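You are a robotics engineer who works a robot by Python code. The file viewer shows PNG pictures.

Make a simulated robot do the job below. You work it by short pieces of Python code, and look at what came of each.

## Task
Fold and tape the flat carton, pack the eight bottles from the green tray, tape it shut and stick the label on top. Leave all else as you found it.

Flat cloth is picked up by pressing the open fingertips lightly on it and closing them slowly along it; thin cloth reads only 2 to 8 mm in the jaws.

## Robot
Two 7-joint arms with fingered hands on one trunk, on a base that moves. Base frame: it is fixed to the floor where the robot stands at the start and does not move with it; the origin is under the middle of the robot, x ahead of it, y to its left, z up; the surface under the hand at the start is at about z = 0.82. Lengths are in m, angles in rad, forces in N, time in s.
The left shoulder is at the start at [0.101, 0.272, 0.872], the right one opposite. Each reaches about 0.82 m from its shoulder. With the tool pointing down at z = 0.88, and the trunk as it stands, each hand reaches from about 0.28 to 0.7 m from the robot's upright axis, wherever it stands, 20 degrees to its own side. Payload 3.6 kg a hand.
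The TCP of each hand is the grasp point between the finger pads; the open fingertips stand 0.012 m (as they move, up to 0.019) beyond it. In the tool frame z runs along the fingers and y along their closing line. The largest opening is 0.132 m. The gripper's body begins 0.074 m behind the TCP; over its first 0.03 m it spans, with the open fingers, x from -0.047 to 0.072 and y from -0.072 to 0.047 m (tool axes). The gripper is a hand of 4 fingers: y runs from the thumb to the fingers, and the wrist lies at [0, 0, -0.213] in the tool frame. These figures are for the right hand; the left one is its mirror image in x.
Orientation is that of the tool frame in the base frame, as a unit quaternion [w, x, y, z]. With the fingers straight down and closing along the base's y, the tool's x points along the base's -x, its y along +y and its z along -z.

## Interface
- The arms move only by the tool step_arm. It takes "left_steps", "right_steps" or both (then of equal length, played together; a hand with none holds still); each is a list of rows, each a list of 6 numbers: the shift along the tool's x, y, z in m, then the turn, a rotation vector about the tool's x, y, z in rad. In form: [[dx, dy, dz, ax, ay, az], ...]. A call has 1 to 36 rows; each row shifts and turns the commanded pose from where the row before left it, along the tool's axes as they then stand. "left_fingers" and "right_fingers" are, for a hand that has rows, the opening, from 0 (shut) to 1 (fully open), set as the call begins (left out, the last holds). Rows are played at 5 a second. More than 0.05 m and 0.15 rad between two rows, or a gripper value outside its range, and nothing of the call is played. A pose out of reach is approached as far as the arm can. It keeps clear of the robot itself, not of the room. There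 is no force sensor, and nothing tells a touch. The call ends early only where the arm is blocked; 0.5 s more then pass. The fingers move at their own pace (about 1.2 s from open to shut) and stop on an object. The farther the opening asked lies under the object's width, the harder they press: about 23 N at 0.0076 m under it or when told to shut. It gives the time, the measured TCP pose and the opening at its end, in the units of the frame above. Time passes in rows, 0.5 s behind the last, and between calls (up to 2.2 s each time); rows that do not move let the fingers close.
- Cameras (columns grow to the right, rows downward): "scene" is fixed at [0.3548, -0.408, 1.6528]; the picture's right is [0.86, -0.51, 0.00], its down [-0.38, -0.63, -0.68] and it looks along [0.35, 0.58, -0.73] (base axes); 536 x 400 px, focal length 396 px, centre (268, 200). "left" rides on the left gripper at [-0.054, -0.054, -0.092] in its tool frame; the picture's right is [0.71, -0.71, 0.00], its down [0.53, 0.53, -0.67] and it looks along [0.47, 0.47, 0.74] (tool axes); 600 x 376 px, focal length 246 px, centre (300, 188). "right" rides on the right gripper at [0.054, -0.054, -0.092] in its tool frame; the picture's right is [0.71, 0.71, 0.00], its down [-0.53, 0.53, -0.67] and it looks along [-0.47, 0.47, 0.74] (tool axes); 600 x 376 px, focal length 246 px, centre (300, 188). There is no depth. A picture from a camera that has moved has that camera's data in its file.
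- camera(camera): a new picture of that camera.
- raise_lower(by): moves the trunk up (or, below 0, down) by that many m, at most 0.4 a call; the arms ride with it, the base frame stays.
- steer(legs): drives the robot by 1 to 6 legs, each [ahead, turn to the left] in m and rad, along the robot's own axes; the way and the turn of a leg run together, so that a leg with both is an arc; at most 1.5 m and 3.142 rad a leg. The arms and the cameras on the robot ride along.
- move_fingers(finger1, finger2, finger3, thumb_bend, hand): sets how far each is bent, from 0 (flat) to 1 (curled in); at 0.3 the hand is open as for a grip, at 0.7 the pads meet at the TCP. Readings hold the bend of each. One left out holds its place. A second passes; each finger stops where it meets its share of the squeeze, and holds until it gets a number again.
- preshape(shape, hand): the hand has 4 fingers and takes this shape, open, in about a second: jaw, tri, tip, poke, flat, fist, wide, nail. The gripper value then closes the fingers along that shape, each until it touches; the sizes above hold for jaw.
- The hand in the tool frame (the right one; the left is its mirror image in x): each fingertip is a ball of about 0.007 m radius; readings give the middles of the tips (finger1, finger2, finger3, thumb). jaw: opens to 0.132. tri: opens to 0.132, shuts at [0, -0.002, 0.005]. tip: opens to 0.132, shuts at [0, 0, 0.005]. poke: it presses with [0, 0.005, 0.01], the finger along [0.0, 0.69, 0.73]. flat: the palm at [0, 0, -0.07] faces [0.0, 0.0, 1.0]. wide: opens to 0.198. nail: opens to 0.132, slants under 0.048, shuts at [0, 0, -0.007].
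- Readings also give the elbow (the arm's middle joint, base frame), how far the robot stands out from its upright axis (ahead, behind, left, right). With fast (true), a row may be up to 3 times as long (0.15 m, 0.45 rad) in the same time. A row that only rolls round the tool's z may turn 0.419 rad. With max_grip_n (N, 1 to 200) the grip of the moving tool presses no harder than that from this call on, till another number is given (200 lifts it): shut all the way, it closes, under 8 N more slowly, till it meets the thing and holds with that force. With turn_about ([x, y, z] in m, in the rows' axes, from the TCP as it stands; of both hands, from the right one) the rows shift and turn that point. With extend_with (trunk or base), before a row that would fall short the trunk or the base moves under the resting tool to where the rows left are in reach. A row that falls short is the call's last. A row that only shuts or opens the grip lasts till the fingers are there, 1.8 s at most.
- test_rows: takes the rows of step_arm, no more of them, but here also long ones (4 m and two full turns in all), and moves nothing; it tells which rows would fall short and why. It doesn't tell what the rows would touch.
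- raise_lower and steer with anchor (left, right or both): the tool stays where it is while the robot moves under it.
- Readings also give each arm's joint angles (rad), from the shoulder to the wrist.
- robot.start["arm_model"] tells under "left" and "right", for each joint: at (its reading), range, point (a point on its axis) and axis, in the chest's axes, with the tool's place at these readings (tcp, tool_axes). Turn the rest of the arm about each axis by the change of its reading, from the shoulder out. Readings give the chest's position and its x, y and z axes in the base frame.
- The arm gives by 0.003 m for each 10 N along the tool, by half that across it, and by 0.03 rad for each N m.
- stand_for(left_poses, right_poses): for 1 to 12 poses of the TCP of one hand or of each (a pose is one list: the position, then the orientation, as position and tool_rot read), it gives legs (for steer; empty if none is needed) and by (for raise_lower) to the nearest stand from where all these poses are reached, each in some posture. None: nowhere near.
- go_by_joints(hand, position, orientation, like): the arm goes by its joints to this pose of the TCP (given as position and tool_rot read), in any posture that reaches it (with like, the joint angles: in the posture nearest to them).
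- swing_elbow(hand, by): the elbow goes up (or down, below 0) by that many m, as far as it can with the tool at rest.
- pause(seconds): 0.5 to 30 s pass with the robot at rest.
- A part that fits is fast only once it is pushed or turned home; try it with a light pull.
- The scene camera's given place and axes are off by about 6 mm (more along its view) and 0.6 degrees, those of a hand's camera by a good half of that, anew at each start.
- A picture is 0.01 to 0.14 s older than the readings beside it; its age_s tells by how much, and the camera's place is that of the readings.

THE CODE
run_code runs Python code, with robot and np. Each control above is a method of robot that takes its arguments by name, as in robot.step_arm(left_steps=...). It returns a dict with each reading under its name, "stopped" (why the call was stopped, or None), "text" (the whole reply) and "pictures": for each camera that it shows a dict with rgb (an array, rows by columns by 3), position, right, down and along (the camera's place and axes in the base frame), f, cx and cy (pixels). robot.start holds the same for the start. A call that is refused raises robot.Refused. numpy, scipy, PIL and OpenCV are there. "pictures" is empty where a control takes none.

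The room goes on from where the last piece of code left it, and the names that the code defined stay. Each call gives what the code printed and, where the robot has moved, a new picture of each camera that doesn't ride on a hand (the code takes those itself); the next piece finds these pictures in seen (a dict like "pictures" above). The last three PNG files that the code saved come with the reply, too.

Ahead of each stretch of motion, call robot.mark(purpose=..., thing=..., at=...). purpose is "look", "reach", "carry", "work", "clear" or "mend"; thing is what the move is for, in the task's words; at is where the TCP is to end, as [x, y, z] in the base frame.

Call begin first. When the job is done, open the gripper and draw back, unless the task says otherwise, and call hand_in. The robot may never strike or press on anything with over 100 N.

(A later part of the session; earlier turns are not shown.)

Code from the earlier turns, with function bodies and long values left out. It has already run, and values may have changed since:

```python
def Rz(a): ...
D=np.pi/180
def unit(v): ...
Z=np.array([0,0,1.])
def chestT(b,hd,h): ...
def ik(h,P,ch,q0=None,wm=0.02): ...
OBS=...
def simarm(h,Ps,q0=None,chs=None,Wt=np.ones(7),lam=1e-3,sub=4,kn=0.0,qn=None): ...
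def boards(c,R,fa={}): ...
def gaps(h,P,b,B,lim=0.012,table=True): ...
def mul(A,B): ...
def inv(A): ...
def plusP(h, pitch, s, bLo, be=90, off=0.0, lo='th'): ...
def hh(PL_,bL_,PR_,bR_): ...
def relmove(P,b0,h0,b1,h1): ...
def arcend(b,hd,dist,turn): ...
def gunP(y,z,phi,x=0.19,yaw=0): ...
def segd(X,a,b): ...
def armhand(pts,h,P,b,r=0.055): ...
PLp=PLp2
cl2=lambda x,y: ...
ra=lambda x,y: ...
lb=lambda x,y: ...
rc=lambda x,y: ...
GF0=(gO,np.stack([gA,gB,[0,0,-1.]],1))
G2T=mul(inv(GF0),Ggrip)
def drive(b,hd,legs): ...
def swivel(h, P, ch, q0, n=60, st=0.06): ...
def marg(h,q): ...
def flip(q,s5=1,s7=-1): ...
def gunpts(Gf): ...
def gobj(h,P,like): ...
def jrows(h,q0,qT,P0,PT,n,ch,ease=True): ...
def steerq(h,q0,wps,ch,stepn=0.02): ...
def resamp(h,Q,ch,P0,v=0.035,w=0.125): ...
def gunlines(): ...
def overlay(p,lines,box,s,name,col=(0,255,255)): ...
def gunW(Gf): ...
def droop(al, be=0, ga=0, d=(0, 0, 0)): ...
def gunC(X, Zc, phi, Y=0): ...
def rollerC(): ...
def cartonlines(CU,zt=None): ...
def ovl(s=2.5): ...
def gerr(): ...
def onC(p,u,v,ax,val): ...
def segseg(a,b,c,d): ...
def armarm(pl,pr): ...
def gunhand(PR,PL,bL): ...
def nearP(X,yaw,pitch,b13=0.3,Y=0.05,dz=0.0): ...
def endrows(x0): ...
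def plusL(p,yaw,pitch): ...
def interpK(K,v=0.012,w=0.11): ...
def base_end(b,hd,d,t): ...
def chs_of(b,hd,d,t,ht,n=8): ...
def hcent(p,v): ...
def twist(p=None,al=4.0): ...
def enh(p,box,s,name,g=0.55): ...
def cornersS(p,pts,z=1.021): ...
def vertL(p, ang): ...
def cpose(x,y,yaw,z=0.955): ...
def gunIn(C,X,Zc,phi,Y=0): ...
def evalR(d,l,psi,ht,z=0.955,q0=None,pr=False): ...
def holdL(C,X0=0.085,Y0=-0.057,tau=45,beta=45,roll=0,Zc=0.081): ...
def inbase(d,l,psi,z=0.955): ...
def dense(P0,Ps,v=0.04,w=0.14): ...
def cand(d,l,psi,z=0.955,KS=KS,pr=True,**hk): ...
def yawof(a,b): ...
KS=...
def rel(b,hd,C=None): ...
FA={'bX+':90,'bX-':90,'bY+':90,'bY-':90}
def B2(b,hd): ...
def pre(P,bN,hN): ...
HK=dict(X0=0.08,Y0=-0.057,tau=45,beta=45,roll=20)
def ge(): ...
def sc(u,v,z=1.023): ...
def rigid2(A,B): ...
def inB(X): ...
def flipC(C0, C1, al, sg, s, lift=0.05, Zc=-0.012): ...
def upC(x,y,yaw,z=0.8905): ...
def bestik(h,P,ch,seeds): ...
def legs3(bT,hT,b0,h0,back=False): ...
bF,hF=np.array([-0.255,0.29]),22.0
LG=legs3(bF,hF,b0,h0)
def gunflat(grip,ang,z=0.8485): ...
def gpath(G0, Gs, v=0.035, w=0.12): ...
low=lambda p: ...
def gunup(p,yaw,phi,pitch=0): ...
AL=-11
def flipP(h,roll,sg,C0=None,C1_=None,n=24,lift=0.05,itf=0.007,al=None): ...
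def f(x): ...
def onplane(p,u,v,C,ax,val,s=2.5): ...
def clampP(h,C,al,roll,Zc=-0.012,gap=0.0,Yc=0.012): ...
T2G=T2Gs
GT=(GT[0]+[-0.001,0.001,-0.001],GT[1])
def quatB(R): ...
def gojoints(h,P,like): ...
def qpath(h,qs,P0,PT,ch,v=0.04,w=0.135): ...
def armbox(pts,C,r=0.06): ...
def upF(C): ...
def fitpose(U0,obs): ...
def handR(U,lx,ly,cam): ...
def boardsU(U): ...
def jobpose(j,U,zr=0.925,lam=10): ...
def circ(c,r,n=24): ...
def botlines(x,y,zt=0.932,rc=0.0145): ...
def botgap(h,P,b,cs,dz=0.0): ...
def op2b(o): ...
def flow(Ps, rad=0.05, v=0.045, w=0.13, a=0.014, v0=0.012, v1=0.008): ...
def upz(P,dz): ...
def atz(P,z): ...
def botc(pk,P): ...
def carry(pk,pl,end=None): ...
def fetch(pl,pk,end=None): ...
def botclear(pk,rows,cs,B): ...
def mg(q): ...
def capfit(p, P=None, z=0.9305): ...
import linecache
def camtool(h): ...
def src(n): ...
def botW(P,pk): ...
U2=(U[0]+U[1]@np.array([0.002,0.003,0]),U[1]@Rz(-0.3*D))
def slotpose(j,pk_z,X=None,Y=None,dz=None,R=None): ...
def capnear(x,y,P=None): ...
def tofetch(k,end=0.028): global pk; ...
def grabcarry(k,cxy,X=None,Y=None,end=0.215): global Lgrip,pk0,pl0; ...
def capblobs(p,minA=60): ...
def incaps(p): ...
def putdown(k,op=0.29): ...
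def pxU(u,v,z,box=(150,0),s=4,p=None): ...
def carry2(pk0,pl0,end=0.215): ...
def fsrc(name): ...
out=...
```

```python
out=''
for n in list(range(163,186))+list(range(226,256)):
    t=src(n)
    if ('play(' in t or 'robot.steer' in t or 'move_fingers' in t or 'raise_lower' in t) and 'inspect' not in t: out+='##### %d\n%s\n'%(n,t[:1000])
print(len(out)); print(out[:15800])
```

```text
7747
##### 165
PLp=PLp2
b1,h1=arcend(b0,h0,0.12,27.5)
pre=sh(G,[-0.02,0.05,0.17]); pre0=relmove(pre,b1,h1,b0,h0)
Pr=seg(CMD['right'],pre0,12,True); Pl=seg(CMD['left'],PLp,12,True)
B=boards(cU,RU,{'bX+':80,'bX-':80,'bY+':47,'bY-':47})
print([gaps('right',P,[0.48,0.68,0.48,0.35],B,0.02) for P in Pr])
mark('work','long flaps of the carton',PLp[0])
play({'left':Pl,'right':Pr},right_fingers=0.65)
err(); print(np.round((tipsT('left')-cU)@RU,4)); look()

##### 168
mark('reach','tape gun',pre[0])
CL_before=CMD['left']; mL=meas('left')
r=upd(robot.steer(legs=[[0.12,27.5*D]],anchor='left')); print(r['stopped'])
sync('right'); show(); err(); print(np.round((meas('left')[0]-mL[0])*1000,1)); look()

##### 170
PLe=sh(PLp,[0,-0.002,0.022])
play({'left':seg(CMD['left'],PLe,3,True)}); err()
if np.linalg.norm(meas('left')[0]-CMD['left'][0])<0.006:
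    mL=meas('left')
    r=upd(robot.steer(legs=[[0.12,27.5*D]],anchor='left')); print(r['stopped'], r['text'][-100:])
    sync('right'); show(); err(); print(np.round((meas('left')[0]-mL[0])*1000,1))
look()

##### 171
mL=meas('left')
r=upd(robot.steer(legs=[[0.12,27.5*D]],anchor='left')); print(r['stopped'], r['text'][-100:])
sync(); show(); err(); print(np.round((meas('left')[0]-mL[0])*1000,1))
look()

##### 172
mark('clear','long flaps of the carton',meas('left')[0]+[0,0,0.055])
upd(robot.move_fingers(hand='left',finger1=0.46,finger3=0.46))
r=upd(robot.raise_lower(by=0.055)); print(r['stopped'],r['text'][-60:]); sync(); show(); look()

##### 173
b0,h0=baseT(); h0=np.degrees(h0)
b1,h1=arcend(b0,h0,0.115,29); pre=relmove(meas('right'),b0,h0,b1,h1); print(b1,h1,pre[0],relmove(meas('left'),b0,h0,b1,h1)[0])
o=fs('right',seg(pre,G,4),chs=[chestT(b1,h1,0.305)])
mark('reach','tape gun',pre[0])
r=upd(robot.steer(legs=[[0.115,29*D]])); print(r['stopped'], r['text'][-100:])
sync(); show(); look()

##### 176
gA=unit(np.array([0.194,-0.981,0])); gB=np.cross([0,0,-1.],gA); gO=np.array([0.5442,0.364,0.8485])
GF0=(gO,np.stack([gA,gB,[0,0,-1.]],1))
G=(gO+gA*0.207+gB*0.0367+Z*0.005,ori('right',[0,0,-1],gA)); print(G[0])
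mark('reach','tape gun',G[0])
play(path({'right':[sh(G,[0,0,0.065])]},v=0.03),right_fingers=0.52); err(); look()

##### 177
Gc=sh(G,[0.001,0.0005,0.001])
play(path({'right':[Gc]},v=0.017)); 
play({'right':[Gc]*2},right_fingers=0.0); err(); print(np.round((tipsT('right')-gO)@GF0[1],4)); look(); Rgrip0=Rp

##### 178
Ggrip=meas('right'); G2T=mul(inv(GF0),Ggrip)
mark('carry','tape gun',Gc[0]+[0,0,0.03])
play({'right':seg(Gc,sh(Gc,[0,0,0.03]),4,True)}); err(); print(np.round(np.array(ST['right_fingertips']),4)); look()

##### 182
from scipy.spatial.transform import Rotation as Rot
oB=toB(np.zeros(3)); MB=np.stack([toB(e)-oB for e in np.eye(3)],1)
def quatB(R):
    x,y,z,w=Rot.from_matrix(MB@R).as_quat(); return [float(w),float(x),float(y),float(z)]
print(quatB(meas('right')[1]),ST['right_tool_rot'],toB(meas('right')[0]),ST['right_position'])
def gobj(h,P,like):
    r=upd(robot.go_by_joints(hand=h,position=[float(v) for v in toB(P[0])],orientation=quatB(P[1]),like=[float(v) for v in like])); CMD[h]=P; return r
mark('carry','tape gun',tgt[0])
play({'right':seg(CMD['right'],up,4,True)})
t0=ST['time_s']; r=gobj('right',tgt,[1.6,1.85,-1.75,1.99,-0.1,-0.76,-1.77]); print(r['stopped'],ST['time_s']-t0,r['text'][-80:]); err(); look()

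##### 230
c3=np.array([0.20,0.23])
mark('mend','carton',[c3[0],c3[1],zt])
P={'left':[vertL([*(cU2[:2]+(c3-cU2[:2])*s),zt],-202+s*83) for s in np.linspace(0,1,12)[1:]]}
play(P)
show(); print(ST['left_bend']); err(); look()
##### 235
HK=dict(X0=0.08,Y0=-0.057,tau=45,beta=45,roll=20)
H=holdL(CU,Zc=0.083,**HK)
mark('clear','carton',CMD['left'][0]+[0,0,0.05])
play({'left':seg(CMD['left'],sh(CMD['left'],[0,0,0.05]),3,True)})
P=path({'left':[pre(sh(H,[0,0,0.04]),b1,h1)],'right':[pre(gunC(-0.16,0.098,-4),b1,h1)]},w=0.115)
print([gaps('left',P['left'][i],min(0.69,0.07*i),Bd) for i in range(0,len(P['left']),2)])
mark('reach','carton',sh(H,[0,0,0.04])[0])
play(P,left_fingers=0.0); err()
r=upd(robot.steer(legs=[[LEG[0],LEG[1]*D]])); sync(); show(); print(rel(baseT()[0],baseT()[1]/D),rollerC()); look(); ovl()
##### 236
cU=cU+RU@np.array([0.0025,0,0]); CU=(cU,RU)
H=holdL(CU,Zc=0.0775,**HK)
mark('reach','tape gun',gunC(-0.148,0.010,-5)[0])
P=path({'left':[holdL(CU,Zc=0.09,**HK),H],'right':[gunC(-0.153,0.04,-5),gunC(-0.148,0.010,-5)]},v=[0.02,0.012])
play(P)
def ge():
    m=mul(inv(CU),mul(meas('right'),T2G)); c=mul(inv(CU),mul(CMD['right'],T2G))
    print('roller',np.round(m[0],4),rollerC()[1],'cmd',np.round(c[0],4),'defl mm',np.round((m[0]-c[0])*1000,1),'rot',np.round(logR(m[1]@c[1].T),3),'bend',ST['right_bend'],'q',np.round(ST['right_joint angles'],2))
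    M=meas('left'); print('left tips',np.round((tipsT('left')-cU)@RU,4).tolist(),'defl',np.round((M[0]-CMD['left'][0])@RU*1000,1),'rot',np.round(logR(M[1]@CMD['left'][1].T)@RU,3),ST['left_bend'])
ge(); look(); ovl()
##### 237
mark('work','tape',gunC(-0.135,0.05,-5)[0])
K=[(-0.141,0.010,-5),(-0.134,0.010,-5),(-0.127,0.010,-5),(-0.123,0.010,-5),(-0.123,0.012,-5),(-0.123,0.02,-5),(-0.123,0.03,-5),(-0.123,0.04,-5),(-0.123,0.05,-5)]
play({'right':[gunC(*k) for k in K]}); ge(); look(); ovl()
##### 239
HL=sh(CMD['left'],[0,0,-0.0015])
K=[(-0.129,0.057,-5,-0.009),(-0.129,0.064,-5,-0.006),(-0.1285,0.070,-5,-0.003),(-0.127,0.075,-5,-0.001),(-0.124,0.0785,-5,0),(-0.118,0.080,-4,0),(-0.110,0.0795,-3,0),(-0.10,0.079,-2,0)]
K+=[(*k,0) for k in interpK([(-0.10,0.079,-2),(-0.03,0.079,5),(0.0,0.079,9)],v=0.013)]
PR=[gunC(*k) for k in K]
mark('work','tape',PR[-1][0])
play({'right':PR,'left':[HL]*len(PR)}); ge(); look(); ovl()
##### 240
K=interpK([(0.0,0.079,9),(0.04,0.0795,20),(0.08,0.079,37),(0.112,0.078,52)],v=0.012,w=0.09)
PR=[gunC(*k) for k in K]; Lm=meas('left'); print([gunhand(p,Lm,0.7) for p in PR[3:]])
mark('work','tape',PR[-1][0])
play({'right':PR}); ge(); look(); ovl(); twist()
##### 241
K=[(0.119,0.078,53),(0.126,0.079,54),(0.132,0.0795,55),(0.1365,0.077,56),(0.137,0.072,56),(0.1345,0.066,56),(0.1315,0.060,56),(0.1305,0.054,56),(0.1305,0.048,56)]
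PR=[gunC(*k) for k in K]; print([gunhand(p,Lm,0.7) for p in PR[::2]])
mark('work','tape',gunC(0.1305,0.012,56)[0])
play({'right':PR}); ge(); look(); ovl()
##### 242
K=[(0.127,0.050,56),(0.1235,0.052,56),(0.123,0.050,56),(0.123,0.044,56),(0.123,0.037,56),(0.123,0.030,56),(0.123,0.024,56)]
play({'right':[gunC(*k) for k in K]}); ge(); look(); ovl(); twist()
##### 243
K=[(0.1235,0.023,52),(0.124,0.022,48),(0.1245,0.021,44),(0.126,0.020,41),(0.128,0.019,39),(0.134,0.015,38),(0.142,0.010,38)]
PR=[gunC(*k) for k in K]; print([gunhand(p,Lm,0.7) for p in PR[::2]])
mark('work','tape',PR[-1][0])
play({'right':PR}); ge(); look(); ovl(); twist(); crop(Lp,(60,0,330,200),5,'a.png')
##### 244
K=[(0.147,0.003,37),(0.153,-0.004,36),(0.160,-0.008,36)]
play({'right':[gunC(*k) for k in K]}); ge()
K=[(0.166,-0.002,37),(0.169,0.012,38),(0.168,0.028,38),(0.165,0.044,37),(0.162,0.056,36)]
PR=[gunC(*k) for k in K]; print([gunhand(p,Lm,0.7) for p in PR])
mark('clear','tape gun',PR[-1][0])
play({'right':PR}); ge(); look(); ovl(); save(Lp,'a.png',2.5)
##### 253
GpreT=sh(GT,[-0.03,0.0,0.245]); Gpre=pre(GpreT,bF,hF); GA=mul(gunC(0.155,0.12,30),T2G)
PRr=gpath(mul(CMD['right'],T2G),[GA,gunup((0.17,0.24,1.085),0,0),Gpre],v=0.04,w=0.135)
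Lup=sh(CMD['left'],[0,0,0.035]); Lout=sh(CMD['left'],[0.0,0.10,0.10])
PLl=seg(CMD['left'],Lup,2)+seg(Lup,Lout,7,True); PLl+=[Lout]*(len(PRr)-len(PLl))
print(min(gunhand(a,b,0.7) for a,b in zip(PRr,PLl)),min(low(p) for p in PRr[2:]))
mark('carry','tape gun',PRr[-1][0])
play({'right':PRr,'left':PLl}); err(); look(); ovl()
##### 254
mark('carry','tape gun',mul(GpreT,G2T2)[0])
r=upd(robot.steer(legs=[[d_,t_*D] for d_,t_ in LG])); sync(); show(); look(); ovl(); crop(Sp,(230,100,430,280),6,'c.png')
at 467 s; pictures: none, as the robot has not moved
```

```python
for n in ['gunIn','gunflat','gunup','gpath','ge','droop','gunpts','gunW','low','gunhand','twist','qpath','inbase']: print(fsrc(n))
print(KS); print(PLp); print(GT,GF0,T2G,G2T); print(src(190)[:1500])
```

```text
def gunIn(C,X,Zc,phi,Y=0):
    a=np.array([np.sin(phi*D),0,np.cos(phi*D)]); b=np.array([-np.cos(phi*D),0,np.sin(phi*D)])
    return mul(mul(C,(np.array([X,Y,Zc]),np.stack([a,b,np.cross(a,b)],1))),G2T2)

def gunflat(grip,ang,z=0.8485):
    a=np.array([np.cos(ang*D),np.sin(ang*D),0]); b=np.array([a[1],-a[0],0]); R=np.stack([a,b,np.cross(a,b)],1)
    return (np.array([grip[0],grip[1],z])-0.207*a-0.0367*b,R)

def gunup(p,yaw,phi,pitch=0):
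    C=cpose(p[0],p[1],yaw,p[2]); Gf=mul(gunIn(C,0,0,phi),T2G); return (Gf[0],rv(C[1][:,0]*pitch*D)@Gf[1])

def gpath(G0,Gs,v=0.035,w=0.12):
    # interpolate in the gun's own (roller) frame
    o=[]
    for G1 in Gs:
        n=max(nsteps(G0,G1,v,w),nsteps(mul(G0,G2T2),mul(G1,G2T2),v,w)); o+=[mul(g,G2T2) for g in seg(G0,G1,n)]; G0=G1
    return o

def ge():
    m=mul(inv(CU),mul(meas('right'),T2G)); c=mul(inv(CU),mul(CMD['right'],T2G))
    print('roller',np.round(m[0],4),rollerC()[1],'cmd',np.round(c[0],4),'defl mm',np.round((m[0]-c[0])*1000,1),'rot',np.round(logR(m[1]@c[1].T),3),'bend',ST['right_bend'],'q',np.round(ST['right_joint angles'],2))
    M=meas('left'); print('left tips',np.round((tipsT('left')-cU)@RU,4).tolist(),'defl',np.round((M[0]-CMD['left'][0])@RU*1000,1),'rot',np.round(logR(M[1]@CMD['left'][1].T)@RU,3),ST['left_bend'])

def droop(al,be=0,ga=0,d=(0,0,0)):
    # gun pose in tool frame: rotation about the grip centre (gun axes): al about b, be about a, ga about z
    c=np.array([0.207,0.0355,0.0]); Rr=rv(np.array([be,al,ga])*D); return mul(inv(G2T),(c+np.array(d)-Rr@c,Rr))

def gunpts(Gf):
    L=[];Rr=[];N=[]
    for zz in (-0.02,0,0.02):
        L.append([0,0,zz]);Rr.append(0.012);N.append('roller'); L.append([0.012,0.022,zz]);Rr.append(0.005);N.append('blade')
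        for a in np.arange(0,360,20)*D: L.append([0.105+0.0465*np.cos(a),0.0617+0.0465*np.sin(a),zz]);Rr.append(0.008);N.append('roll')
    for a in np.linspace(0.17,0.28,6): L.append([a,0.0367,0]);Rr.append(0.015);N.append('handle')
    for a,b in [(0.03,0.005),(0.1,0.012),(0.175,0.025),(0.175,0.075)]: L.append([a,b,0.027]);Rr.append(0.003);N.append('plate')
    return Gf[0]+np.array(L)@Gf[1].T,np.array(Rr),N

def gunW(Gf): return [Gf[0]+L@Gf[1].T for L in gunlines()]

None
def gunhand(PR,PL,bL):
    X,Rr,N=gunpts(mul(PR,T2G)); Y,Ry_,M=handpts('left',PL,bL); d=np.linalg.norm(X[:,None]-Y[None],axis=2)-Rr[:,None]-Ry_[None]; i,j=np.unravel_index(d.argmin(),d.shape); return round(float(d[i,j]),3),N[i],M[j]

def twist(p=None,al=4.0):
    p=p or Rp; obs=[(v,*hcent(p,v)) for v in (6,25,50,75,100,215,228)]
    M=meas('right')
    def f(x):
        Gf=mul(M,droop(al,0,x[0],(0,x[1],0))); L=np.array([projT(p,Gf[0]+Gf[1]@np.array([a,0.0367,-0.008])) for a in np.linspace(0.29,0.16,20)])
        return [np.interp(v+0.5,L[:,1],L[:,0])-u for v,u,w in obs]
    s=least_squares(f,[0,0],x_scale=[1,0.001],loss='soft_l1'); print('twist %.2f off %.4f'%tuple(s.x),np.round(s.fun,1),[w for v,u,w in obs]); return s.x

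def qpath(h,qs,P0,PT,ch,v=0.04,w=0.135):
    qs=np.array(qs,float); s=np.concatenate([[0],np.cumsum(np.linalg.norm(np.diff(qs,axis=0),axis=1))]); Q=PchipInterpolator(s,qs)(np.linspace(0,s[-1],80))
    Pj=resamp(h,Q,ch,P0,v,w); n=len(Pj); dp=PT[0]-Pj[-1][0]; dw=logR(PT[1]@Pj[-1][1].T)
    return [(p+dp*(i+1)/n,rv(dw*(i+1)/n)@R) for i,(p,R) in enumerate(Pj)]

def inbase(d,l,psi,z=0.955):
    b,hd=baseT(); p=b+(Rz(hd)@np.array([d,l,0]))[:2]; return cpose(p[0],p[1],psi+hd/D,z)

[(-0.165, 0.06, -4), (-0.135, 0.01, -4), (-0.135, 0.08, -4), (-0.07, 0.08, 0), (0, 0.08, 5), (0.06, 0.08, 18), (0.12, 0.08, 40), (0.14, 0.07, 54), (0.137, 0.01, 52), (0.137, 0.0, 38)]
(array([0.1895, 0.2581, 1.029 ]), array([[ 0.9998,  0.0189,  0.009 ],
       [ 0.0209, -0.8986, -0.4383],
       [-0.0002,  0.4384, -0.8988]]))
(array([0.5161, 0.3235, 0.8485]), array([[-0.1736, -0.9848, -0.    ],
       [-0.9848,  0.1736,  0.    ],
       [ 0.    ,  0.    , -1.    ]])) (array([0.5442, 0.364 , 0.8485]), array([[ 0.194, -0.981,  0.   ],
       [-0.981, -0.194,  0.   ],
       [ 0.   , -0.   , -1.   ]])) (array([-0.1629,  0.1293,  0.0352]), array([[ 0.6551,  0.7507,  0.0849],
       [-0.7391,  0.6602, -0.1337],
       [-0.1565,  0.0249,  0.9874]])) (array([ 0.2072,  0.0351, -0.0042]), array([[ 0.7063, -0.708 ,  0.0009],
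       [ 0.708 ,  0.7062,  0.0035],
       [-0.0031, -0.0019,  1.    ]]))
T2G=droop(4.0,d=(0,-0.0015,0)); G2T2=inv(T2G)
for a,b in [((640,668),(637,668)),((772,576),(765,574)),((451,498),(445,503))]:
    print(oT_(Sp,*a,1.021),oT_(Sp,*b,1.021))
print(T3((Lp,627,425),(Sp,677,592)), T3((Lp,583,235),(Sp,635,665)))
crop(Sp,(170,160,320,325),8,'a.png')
at 467 s; pictures: none, as the robot has not moved
```

```python
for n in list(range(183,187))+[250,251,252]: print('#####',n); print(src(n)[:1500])
for n in ['resamp','jrows','steerq']: print(fsrc(n))
print(LG,bF,hF,AL)
```

```text
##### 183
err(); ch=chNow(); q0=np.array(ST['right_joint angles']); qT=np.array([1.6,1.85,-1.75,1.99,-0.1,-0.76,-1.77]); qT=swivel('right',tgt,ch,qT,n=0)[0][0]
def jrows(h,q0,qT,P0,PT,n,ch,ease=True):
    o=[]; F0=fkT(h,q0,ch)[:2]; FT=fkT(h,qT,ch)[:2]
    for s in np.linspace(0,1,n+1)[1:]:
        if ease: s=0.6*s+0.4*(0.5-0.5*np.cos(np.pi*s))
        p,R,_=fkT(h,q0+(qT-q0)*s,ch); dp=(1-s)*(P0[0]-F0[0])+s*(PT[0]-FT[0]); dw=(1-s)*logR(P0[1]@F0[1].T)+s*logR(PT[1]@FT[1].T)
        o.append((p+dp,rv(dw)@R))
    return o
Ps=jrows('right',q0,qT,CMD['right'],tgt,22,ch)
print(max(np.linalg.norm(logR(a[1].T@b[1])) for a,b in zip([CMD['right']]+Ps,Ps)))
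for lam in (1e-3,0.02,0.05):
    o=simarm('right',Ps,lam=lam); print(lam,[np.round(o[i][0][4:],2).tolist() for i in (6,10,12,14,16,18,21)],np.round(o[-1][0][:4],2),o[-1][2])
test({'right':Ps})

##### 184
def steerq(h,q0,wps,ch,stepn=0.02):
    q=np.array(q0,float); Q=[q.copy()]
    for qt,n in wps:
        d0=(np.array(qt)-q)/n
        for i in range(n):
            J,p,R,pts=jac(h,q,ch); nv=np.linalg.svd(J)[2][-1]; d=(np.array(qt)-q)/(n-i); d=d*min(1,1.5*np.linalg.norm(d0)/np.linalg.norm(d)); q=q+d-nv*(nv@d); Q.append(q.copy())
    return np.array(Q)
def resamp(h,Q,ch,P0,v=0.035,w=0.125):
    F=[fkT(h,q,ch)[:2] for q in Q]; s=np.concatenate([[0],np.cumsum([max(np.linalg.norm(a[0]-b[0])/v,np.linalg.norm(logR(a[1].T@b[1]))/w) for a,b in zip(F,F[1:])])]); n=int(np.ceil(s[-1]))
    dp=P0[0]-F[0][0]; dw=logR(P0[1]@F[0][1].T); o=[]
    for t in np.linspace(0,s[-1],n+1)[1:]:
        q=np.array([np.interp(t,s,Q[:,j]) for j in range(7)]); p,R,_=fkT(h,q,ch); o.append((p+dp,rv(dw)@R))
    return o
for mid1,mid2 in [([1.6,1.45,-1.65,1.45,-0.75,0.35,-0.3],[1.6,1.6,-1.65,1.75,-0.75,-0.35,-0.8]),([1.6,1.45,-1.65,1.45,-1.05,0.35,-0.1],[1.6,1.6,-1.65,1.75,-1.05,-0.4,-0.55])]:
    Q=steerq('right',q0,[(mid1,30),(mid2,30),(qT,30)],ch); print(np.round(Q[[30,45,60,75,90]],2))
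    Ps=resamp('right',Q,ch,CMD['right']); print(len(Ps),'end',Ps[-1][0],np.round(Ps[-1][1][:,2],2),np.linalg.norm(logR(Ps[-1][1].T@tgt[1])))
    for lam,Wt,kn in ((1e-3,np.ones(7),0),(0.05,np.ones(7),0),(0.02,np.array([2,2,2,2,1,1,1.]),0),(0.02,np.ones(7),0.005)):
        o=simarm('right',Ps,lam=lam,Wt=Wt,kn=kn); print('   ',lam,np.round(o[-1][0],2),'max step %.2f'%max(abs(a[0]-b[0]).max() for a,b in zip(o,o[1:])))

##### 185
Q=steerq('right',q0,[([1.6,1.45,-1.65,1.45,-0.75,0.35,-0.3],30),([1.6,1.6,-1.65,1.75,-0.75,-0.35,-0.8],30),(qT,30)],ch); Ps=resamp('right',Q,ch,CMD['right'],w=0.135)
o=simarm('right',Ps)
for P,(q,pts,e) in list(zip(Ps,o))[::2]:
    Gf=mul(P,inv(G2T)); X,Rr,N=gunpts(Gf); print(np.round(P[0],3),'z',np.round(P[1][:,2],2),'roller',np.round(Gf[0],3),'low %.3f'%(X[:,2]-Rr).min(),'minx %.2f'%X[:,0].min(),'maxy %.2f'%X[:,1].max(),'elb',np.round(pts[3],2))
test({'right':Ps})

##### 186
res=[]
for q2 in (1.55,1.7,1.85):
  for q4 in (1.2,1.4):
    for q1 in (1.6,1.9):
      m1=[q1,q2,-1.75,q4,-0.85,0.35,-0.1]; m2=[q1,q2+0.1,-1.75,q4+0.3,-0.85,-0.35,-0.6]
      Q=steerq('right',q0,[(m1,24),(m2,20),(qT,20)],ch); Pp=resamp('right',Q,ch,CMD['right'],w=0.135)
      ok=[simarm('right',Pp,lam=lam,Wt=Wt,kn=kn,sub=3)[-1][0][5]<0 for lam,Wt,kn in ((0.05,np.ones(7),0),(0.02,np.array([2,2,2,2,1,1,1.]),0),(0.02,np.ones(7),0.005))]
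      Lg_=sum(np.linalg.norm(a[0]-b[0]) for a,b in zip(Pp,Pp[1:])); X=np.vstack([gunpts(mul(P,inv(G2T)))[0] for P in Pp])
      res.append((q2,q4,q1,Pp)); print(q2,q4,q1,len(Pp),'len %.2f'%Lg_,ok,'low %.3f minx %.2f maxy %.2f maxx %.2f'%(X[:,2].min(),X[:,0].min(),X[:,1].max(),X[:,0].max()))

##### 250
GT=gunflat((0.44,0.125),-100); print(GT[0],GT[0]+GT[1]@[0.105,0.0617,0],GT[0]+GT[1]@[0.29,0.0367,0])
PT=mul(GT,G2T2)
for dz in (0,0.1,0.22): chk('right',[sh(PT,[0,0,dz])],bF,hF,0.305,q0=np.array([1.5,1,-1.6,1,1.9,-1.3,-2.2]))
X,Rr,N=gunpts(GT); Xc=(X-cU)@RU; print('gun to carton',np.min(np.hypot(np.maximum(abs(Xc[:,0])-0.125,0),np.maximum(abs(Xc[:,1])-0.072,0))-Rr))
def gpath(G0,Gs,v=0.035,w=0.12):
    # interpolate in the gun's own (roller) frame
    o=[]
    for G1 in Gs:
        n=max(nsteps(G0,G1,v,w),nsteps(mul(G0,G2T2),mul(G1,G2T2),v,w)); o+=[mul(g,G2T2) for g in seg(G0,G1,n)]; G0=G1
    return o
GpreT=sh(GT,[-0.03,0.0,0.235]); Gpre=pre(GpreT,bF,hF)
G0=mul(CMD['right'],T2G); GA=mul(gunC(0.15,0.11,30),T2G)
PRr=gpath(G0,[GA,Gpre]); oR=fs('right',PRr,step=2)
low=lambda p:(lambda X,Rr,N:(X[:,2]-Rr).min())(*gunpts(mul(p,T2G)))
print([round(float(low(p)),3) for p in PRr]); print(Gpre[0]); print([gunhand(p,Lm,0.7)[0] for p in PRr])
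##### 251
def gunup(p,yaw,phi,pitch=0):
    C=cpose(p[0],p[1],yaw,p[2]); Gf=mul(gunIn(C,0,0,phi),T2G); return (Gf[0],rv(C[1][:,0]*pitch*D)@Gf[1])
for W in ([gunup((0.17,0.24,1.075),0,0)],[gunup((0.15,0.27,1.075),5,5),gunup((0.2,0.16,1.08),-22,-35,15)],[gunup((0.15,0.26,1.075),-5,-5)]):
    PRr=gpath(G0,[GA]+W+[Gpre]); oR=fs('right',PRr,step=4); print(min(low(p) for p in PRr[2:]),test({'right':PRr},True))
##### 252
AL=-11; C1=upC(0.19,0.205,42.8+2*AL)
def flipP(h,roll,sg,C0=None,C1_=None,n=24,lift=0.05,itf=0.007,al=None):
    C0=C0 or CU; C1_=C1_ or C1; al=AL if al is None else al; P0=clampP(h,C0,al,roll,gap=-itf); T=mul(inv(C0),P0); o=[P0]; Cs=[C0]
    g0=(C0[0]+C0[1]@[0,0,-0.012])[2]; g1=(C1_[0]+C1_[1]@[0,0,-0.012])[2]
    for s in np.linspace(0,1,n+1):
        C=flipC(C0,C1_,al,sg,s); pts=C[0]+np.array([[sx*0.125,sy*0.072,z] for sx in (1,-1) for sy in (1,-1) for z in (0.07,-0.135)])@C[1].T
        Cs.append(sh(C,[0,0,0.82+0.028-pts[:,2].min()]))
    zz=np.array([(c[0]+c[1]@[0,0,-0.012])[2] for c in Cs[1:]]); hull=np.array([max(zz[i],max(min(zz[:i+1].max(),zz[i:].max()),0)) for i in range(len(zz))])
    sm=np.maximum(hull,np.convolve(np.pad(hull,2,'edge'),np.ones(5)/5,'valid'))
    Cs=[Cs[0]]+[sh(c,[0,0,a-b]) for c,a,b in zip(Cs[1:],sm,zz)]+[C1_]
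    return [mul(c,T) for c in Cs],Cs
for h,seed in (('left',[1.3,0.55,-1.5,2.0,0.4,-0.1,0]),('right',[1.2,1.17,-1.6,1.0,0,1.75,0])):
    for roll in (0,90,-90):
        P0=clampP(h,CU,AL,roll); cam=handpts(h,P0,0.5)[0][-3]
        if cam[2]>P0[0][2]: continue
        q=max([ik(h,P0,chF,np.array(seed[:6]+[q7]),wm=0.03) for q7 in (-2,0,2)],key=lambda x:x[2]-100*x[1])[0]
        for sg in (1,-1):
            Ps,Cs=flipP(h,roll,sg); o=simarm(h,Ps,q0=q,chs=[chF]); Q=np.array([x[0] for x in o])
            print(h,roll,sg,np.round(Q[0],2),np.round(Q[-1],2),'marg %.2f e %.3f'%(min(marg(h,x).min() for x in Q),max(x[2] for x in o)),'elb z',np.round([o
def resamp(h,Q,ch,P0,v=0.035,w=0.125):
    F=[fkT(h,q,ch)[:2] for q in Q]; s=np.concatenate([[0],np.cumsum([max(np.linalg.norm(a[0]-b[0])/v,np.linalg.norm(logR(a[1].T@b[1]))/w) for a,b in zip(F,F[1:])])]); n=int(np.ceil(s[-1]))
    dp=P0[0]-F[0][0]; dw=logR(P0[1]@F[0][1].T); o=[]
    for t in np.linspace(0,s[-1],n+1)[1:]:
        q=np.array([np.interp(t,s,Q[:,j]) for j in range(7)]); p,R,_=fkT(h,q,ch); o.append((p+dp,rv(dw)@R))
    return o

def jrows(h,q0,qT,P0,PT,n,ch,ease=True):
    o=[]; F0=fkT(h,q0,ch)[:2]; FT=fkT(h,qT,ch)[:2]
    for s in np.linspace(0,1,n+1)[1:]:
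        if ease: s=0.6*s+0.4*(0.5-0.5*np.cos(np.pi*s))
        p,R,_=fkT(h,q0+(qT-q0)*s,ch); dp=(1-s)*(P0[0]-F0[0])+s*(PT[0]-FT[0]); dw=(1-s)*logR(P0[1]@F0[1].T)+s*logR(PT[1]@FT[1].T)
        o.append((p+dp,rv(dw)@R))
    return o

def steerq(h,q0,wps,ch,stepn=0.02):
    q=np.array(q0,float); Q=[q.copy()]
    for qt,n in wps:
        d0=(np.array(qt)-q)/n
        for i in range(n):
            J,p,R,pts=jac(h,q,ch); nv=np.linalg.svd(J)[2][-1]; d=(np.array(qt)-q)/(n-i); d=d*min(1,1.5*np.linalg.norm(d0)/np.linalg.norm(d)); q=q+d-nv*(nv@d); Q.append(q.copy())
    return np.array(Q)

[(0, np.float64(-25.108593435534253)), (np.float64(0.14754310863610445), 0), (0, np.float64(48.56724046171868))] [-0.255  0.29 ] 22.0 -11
at 467 s; pictures: none, as the robot has not moved
```

```python
import itertools
UT=(U2[0]+U2[1]@np.array([0.0,-0.0005,0]),U2[1])
ZS=0.0605
def thumbP(h,pitch,s,bLo,be=90,off=0.0):
    P=plusP(h,pitch,s,bLo,be,off); return mul(UT,(P[0]+Z*(ZS-0.063),P[1]))
def topB(fa={}):
    B_={k:v for k,v in boards(UT[0],UT[1],fa).items() if k[0]!='t'}
    for k in ('bX+','bX-'): v=B_[k]; B_[k]=(v[0]+Z*(ZS-0.063),)+v[1:]
    return B_
for h,pt,bt,b2 in (('left',56,0.3,0.55),('right',32,0.3,0.68),('right',45,0.36,0.68),('right',50,0.33,0.68),('right',56,0.3,0.68)):
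    for be in (0,45,90):
        P=thumbP(h,pt,0.045,bt,be); print(h,pt,be,np.round((P[0]-UT[0])@UT[1],3),gaps(h,P,[0.03,b2,0.03,bt],topB({'bX+':be,'bX-':be}),0.012,False),hh(thumbP('left',56,0.043,0.3,be),[0.03,0.55,0.03,0.3],P,[0.03,b2,0.03,bt]) if h=='right' else '')
Pg=mul(GT,G2T)
for (x,y,hd,ht) in [(-0.247,0.28,21,0.305),(-0.25,0.33,18,0.305),(-0.245,0.37,21,0.305),(-0.245,0.37,15,0.305),(-0.24,0.35,12,0.305)]:
    ch=chestT((x,y),hd,ht); print(x,y,hd,ht,rel(np.array([x,y]),hd,UT))
    for nm,h,P,seed in (('L0','left',thumbP('left',56,0.047,0.3,0,0.02),[1.5,0.7,-1.5,1.3,-1,0.5,2.0]),('L90','left',thumbP('left',56,0.043,0.3),[1.5,0.7,-1.5,1.3,-1,0.5,2.0]),('R0','right',thumbP('right',45,0.047,0.36,0,0.02),[0.8,1.4,-1.0,1.2,-0.2,1.5,-1.2]),('R90','right',thumbP('right',45,0.044,0.36),[0.8,1.4,-1.0,1.2,-0.2,1.5,-1.2]),('gun','right',Pg,[1.17,0.95,-1.19,0.96,1.67,-1.29,-1.55])):
        q,e,m,pts=ik(h,P,ch,np.array(seed),wm=0.03); print('   ',nm,np.round(q,2),'e %.3f m %.2f'%(e,m),np.round(pts[3],2))
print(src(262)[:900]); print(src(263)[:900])
```

```text
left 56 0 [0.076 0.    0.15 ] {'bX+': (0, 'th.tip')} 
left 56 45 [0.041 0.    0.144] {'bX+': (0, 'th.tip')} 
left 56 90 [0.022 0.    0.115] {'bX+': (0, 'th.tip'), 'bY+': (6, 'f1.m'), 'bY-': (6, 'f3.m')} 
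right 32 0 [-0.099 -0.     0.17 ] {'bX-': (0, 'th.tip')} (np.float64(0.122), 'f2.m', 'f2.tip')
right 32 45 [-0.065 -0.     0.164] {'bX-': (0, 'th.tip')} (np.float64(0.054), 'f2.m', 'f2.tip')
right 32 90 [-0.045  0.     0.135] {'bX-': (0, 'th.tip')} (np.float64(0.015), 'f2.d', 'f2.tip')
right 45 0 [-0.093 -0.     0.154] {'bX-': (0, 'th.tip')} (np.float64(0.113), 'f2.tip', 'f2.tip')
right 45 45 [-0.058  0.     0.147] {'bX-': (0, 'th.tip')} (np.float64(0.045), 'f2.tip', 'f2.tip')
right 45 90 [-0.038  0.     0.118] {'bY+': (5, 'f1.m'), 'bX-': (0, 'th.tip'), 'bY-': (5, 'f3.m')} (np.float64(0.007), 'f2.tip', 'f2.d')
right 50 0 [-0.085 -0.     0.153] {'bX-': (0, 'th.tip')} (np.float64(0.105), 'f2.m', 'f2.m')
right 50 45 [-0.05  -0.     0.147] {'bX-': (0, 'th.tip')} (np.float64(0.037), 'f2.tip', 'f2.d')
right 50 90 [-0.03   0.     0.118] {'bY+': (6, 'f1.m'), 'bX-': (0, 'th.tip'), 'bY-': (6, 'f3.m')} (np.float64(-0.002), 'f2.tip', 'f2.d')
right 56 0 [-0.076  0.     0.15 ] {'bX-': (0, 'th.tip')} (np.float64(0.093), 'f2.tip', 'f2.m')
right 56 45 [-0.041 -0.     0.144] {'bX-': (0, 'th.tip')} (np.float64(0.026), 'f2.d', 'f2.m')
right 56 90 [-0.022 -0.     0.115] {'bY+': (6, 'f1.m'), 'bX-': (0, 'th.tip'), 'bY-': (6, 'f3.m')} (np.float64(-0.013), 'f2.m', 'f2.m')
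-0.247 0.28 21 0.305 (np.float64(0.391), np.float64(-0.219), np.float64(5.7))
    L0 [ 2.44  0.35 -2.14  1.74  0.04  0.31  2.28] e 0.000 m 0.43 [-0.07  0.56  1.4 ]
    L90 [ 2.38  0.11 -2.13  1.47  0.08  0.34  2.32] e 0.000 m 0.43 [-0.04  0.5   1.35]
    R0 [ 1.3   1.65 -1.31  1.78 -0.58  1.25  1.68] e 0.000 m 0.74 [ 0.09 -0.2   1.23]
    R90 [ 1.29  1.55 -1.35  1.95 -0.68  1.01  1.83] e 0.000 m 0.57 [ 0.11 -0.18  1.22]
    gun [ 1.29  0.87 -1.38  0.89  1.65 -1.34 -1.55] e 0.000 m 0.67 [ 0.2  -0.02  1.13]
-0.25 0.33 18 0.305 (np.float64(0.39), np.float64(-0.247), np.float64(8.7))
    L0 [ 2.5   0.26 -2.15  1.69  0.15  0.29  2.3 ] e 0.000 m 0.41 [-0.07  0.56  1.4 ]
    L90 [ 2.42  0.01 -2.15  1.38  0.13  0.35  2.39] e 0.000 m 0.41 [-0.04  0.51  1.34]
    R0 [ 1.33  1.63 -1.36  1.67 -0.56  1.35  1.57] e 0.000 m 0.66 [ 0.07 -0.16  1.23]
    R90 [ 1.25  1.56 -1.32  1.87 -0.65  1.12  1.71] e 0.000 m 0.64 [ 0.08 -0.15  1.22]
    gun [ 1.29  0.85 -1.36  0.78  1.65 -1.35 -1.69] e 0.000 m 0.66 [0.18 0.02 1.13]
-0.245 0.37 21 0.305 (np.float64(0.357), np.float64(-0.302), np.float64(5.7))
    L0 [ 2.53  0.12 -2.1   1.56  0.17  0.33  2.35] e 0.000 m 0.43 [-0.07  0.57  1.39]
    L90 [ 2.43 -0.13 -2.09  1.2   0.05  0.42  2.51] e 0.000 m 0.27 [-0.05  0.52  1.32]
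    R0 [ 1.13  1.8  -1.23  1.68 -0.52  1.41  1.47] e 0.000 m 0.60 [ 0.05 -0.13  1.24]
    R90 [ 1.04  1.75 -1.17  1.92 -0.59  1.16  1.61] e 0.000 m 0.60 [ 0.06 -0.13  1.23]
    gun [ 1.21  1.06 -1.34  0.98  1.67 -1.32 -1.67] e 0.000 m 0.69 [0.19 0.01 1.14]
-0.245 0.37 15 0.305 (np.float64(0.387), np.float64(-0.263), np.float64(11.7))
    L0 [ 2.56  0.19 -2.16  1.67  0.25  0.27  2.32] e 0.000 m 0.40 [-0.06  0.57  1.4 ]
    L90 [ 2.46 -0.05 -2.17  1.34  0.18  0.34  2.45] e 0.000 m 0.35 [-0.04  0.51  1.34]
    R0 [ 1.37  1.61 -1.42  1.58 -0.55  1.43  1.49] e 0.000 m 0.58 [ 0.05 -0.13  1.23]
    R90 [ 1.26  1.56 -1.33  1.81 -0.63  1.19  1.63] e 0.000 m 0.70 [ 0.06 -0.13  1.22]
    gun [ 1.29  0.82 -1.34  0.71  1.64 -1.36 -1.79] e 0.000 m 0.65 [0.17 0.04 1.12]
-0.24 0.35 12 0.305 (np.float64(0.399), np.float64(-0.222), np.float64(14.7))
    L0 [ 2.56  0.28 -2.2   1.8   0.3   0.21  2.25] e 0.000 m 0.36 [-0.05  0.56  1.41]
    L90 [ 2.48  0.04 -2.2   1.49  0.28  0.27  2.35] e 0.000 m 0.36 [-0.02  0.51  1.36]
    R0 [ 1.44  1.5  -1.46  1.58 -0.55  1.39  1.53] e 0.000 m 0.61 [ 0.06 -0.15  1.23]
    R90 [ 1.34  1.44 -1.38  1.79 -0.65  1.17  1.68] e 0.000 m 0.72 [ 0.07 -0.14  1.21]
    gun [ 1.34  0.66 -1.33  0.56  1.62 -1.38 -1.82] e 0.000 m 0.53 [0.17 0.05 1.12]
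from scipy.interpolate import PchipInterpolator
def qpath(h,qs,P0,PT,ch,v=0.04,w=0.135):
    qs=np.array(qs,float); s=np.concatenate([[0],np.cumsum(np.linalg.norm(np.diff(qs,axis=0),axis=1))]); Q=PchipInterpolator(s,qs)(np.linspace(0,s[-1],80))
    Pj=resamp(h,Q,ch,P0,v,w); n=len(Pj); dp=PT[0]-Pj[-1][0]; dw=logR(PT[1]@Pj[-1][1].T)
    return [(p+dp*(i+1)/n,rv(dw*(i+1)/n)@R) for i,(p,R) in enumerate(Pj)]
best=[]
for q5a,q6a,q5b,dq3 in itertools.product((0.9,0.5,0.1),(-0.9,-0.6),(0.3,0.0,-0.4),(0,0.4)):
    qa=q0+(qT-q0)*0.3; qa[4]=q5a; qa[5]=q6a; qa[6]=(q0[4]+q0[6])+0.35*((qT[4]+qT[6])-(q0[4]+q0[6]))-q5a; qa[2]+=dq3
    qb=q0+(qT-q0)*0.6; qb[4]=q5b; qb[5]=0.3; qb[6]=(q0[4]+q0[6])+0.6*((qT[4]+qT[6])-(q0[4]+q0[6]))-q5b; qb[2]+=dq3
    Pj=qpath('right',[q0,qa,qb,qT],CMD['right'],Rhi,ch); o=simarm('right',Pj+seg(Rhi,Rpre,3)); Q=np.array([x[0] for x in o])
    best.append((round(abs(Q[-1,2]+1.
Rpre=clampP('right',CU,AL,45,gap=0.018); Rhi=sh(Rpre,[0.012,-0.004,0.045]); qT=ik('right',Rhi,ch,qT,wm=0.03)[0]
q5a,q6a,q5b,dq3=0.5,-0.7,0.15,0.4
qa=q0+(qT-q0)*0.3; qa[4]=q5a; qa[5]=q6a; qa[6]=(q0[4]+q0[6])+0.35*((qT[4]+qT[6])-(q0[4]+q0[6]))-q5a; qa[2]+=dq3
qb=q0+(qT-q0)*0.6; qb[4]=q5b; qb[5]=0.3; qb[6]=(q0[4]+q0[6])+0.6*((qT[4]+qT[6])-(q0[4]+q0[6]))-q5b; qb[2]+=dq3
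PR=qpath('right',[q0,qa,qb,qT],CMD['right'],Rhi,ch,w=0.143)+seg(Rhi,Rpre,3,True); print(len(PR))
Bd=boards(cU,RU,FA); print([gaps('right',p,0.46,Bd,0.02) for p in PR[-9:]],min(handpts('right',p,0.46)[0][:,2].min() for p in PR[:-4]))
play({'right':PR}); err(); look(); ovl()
at 467 s; pictures: none, as the robot has not moved
```

```python
T2G=droop(4,0,0); G2T2=inv(T2G)
KS2=[(-0.15,0.04,-5),(-0.135,0.01,-5),(-0.135,0.08,-5),(-0.07,0.08,-2),(0,0.08,9),(0.04,0.08,20),(0.08,0.079,37),(0.112,0.078,52),(0.137,0.072,56),(0.135,0.02,56),(0.135,0.015,38),(0.16,-0.008,36),(0.165,0.05,37)]
def pressP(X=0.055,Zc=0.0775,pitch=64,yaw=0,flip=True,C=None):
    z=Rz(yaw*D)@np.array([-np.cos(pitch*D),0,-np.sin(pitch*D)]); up=unit(Z-z*z[2]); R=np.stack([np.cross(up,z),up,z],1)
    if flip: R=R@Rz(np.pi)
    return mul(UT if C is None else C,(np.array([X,0,Zc])-0.005*z,R))
def evalst(d,l,psi,ht,pr=True):
    hd=26.7-psi; b=UT[0][:2]-(Rz(hd*D)@np.array([d,l,0]))[:2]; ch=chestT(b,hd,ht)
    PR=[gunIn(UT,*k) for k in KS2]; H=holdL(UT,Zc=0.0775,**HK); Pp=pressP()
    q1=ik('right',PR[0],ch,np.array([1.5,1.3,-1.6,1.6,0.2,0.6,-2.2]),wm=0.005)[0]; oR=simarm('right',PR,q0=q1,chs=[ch],sub=6); Q=np.array([o[0] for o in oR])
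    qp,ep,mp,pP=ik('left',Pp,ch,np.array([1.6,1.0,-1.6,1.5,-1.0,0.8,0.0]),wm=0.005); qL,eL,mL,pL=ik('left',H,ch,qp,wm=0.005); gl=[]
    for i,(P,(q,pts,e)) in enumerate(zip(PR,oR)):
        HH,pp,bb=(Pp,pP,0.5) if i<4 else (H,pL,0.68)
        X,Rr,N=gunpts(mul(P,T2G)); dg=np.min([segd(X,pp[i_],pp[j]) for i_,j in((1,3),(3,5),(5,6))],0)-Rr-0.055
        gl.append((gunhand(P,HH,bb)[0],hh(HH,bb,P,0.6)[0],dg.min(),armhand(pp,'right',P,0.6)[0],armarm(pp,pts)))
    if pr: print((d,l,psi,ht),'b',np.round(b,3),'hd %.0f'%hd,'| R e %.3f m %.2f q2 %.2f q4 %.2f..%.2f q5 %.1f..%.1f dq %.2f'%(max(o[2] for o in oR),min(marg('right',q).min() for q in Q),Q[:,1].min(),Q[:,3].min(),Q[:,3].max(),Q[:,4].min(),Q[:,4].max(),abs(np.diff(Q,axis=0)).max()),'| L e %.3f q2 %.2f %.2f q7 %.1f %.1f'%(max(ep,eL),qp[1],qL[1],qp[6],qL[6]),'clr',np.round(np.min(gl,0),3))
    return Q,qp,qL
for ht in (0.305,0.24):
    for psi in (30,36,43):
        for l in (-0.04,-0.08,-0.12):
            for d in (0.54,0.585): evalst(d,l,psi,ht)
```

```text
(0.54, -0.04, 30, 0.305) b [-0.34   0.287] hd -3 | R e 0.000 m 0.25 q2 -0.10 q4 1.74..2.18 q5 -0.2..0.3 dq 0.38 | L e 0.000 q2 0.67 0.66 q7 0.2 1.4 clr [0.008 0.092 0.003 0.035 0.087]
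(0.585, -0.04, 30, 0.305) b [-0.385  0.289] hd -3 | R e 0.000 m 0.25 q2 -0.05 q4 1.62..2.03 q5 -0.2..0.3 dq 0.36 | L e 0.000 q2 0.60 0.43 q7 0.0 1.2 clr [ 0.008  0.092 -0.057 -0.013  0.047]
(0.54, -0.08, 30, 0.305) b [-0.338  0.327] hd -3 | R e 0.000 m 0.23 q2 0.01 q4 1.81..2.26 q5 -0.3..0.2 dq 0.41 | L e 0.000 q2 0.56 0.56 q7 0.3 1.4 clr [0.008 0.092 0.012 0.042 0.108]
(0.585, -0.08, 30, 0.305) b [-0.383  0.329] hd -3 | R e 0.000 m 0.24 q2 0.06 q4 1.59..2.11 q5 -0.2..0.2 dq 0.38 | L e 0.000 q2 0.49 0.30 q7 0.1 1.2 clr [ 0.008  0.092 -0.056 -0.015  0.052]
(0.54, -0.12, 30, 0.305) b [-0.335  0.367] hd -3 | R e 0.000 m 0.18 q2 0.12 q4 1.76..2.34 q5 -0.2..0.2 dq 0.42 | L e 0.000 q2 0.44 0.45 q7 0.3 1.4 clr [0.008 0.092 0.017 0.045 0.127]
(0.585, -0.12, 30, 0.305) b [-0.38   0.369] hd -3 | R e 0.000 m 0.20 q2 0.18 q4 1.54..2.17 q5 -0.2..0.1 dq 0.39 | L e 0.002 q2 0.36 0.13 q7 0.1 1.2 clr [ 0.008  0.092 -0.06  -0.025  0.043]
(0.54, -0.04, 36, 0.305) b [-0.33   0.342] hd -9 | R e 0.000 m 0.27 q2 -0.03 q4 1.69..2.21 q5 -0.2..0.2 dq 0.40 | L e 0.000 q2 0.66 0.74 q7 0.4 1.5 clr [0.008 0.092 0.046 0.066 0.122]
(0.585, -0.04, 36, 0.305) b [-0.374  0.35 ] hd -9 | R e 0.000 m 0.28 q2 0.03 q4 1.46..2.06 q5 -0.2..0.2 dq 0.38 | L e 0.000 q2 0.60 0.59 q7 0.2 1.4 clr [0.008 0.092 0.004 0.036 0.11 ]
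(0.54, -0.08, 36, 0.305) b [-0.323  0.382] hd -9 | R e 0.000 m 0.22 q2 0.07 q4 1.66..2.29 q5 -0.2..0.2 dq 0.41 | L e 0.000 q2 0.55 0.65 q7 0.5 1.6 clr [0.008 0.092 0.054 0.073 0.148]
(0.585, -0.08, 36, 0.305) b [-0.368  0.389] hd -9 | R e 0.000 m 0.24 q2 0.14 q4 1.42..2.16 q5 -0.1..0.1 dq 0.39 | L e 0.000 q2 0.48 0.49 q7 0.3 1.4 clr [0.008 0.092 0.012 0.041 0.129]
(0.54, -0.12, 36, 0.305) b [-0.317  0.421] hd -9 | R e 0.000 m 0.12 q2 0.19 q4 1.60..2.39 q5 -0.1..0.1 dq 0.42 | L e 0.000 q2 0.42 0.55 q7 0.5 1.6 clr [0.008 0.092 0.054 0.078 0.172]
(0.585, -0.12, 36, 0.305) b [-0.361  0.429] hd -9 | R e 0.000 m 0.18 q2 0.26 q4 1.37..2.26 q5 -0.1..0.1 dq 0.40 | L e 0.000 q2 0.36 0.38 q7 0.2 1.5 clr [0.008 0.092 0.015 0.043 0.142]
(0.54, -0.04, 43, 0.305) b [-0.31   0.406] hd -16 | R e 0.000 m 0.24 q2 0.05 q4 1.51..2.28 q5 -0.1..0.1 dq 0.40 | L e 0.000 q2 0.64 0.82 q7 0.7 1.7 clr [0.008 0.092 0.054 0.084 0.158]
(0.585, -0.04, 43, 0.305) b [-0.353  0.418] hd -16 | R e 0.000 m 0.25 q2 0.13 q4 1.24..2.15 q5 -0.1..0.1 dq 0.39 | L e 0.000 q2 0.59 0.70 q7 0.5 1.6 clr [0.008 0.092 0.054 0.075 0.161]
(0.54, -0.08, 43, 0.305) b [-0.299  0.444] hd -16 | R e 0.000 m 0.13 q2 0.16 q4 1.47..2.38 q5 -0.1..0.0 dq 0.42 | L e 0.000 q2 0.52 0.73 q7 0.7 1.8 clr [0.008 0.092 0.054 0.084 0.187]
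(0.585, -0.08, 43, 0.305) b [-0.342  0.457] hd -16 | R e 0.000 m 0.19 q2 0.25 q4 1.20..2.25 q5 -0.2..0.0 dq 0.40 | L e 0.000 q2 0.47 0.61 q7 0.5 1.6 clr [0.008 0.092 0.054 0.081 0.185]
(0.54, -0.12, 43, 0.305) b [-0.288  0.482] hd -16 | R e 0.000 m 0.04 q2 0.29 q4 1.41..2.47 q5 -0.2..0.0 dq 0.47 | L e 0.000 q2 0.40 0.63 q7 0.7 1.8 clr [0.008 0.092 0.054 0.084 0.187]
(0.585, -0.12, 43, 0.305) b [-0.331  0.495] hd -16 | R e 0.000 m 0.11 q2 0.39 q4 1.14..2.35 q5 -0.2..0.1 dq 0.43 | L e 0.000 q2 0.35 0.51 q7 0.5 1.7 clr [0.008 0.092 0.054 0.084 0.187]
(0.54, -0.04, 30, 0.24) b [-0.34   0.287] hd -3 | R e 0.000 m 0.36 q2 -0.02 q4 1.80..2.16 q5 -0.1..0.6 dq 0.35 | L e 0.000 q2 0.73 0.72 q7 0.2 1.4 clr [0.008 0.092 0.006 0.034 0.08 ]
(0.585, -0.04, 30, 0.24) b [-0.385  0.289] hd -3 | R e 0.000 m 0.37 q2 0.01 q4 1.64..2.01 q5 -0.0..0.5 dq 0.33 | L e 0.000 q2 0.65 0.52 q7 0.0 1.3 clr [ 0.008  0.092 -0.037 -0.011  0.052]
(0.54, -0.08, 30, 0.24) b [-0.338  0.327] hd -3 | R e 0.000 m 0.27 q2 0.07 q4 1.82..2.24 q5 -0.1..0.5 dq 0.38 | L e 0.000 q2 0.61 0.63 q7 0.2 1.5 clr [0.008 0.092 0.016 0.041 0.103]
(0.585, -0.08, 30, 0.24) b [-0.383  0.329] hd -3 | R e 0.000 m 0.40 q2 0.11 q4 1.61..2.09 q5 -0.0..0.5 dq 0.35 | L e 0.000 q2 0.54 0.41 q7 0.0 1.4 clr [ 0.008  0.092 -0.031 -0.01   0.065]
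(0.54, -0.12, 30, 0.24) b [-0.335  0.367] hd -3 | R e 0.000 m 0.20 q2 0.17 q4 1.77..2.31 q5 -0.1..0.5 dq 0.42 | L e 0.000 q2 0.49 0.52 q7 0.2 1.5 clr [0.008 0.092 0.023 0.046 0.125]
(0.585, -0.12, 30, 0.24) b [-0.38   0.369] hd -3 | R e 0.000 m 0.34 q2 0.21 q4 1.56..2.17 q5 -0.0..0.4 dq 0.37 | L e 0.000 q2 0.42 0.24 q7 0.0 1.3 clr [ 0.008  0.092 -0.043 -0.021  0.059]
(0.54, -0.04, 36, 0.24) b [-0.33   0.342] hd -9 | R e 0.000 m 0.32 q2 0.04 q4 1.71..2.19 q5 -0.1..0.5 dq 0.37 | L e 0.000 q2 0.72 0.81 q7 0.4 1.6 clr [0.008 0.092 0.046 0.066 0.114]
(0.585, -0.04, 36, 0.24) b [-0.374  0.35 ] hd -9 | R e 0.000 m 0.45 q2 0.08 q4 1.48..2.05 q5 -0.0..0.4 dq 0.35 | L e 0.000 q2 0.65 0.66 q7 0.2 1.5 clr [0.008 0.092 0.01  0.035 0.107]
(0.54, -0.08, 36, 0.24) b [-0.323  0.382] hd -9 | R e 0.000 m 0.23 q2 0.13 q4 1.67..2.28 q5 -0.0..0.4 dq 0.38 | L e 0.000 q2 0.60 0.71 q7 0.4 1.6 clr [0.008 0.092 0.054 0.074 0.141]
(0.585, -0.08, 36, 0.24) b [-0.368  0.389] hd -9 | R e 0.000 m 0.36 q2 0.18 q4 1.44..2.16 q5 -0.0..0.4 dq 0.36 | L e 0.000 q2 0.54 0.56 q7 0.2 1.5 clr [0.008 0.092 0.019 0.042 0.128]
(0.54, -0.12, 36, 0.24) b [-0.317  0.421] hd -9 | R e 0.000 m 0.13 q2 0.22 q4 1.62..2.39 q5 0.0..0.4 dq 0.39 | L e 0.000 q2 0.48 0.61 q7 0.4 1.7 clr [0.008 0.092 0.054 0.079 0.166]
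(0.585, -0.12, 36, 0.24) b [-0.361  0.429] hd -9 | R e 0.000 m 0.26 q2 0.29 q4 1.39..2.25 q5 0.0..0.3 dq 0.37 | L e 0.000 q2 0.41 0.45 q7 0.2 1.5 clr [0.008 0.092 0.025 0.045 0.144]
(0.54, -0.04, 43, 0.24) b [-0.31   0.406] hd -16 | R e 0.000 m 0.24 q2 0.12 q4 1.52..2.27 q5 -0.0..0.4 dq 0.37 | L e 0.000 q2 0.70 0.89 q7 0.6 1.7 clr [0.008 0.092 0.054 0.084 0.149]
(0.585, -0.04, 43, 0.24) b [-0.353  0.418] hd -16 | R e 0.000 m 0.37 q2 0.18 q4 1.26..2.14 q5 0.0..0.3 dq 0.37 | L e 0.000 q2 0.64 0.77 q7 0.4 1.6 clr [0.008 0.092 0.054 0.076 0.156]
(0.54, -0.08, 43, 0.24) b [-0.299  0.444] hd -16 | R e 0.000 m 0.14 q2 0.21 q4 1.49..2.38 q5 0.0..0.3 dq 0.38 | L e 0.000 q2 0.58 0.79 q7 0.6 1.8 clr [0.008 0.092 0.054 0.084 0.179]
(0.585, -0.08, 43, 0.24) b [-0.342  0.457] hd -16 | R e 0.000 m 0.25 q2 0.29 q4 1.22..2.26 q5 0.0..0.2 dq 0.37 | L e 0.000 q2 0.52 0.67 q7 0.4 1.7 clr [0.008 0.092 0.054 0.082 0.18 ]
(0.54, -0.12, 43, 0.24) b [-0.288  0.482] hd -16 | R e 0.000 m 0.02 q2 0.31 q4 1.43..2.49 q5 0.0..0.3 dq 0.43 | L e 0.000 q2 0.46 0.69 q7 0.6 1.8 clr [0.008 0.092 0.054 0.084 0.187]
(0.585, -0.12, 43, 0.24) b [-0.331  0.495] hd -16 | R e 0.000 m 0.14 q2 0.40 q4 1.16..2.37 q5 -0.0..0.2 dq 0.40 | L e 0.000 q2 0.40 0.57 q7 0.4 1.7 clr [0.008 0.092 0.054 0.084 0.187]
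at 467 s; pictures: none, as the robot has not moved
```

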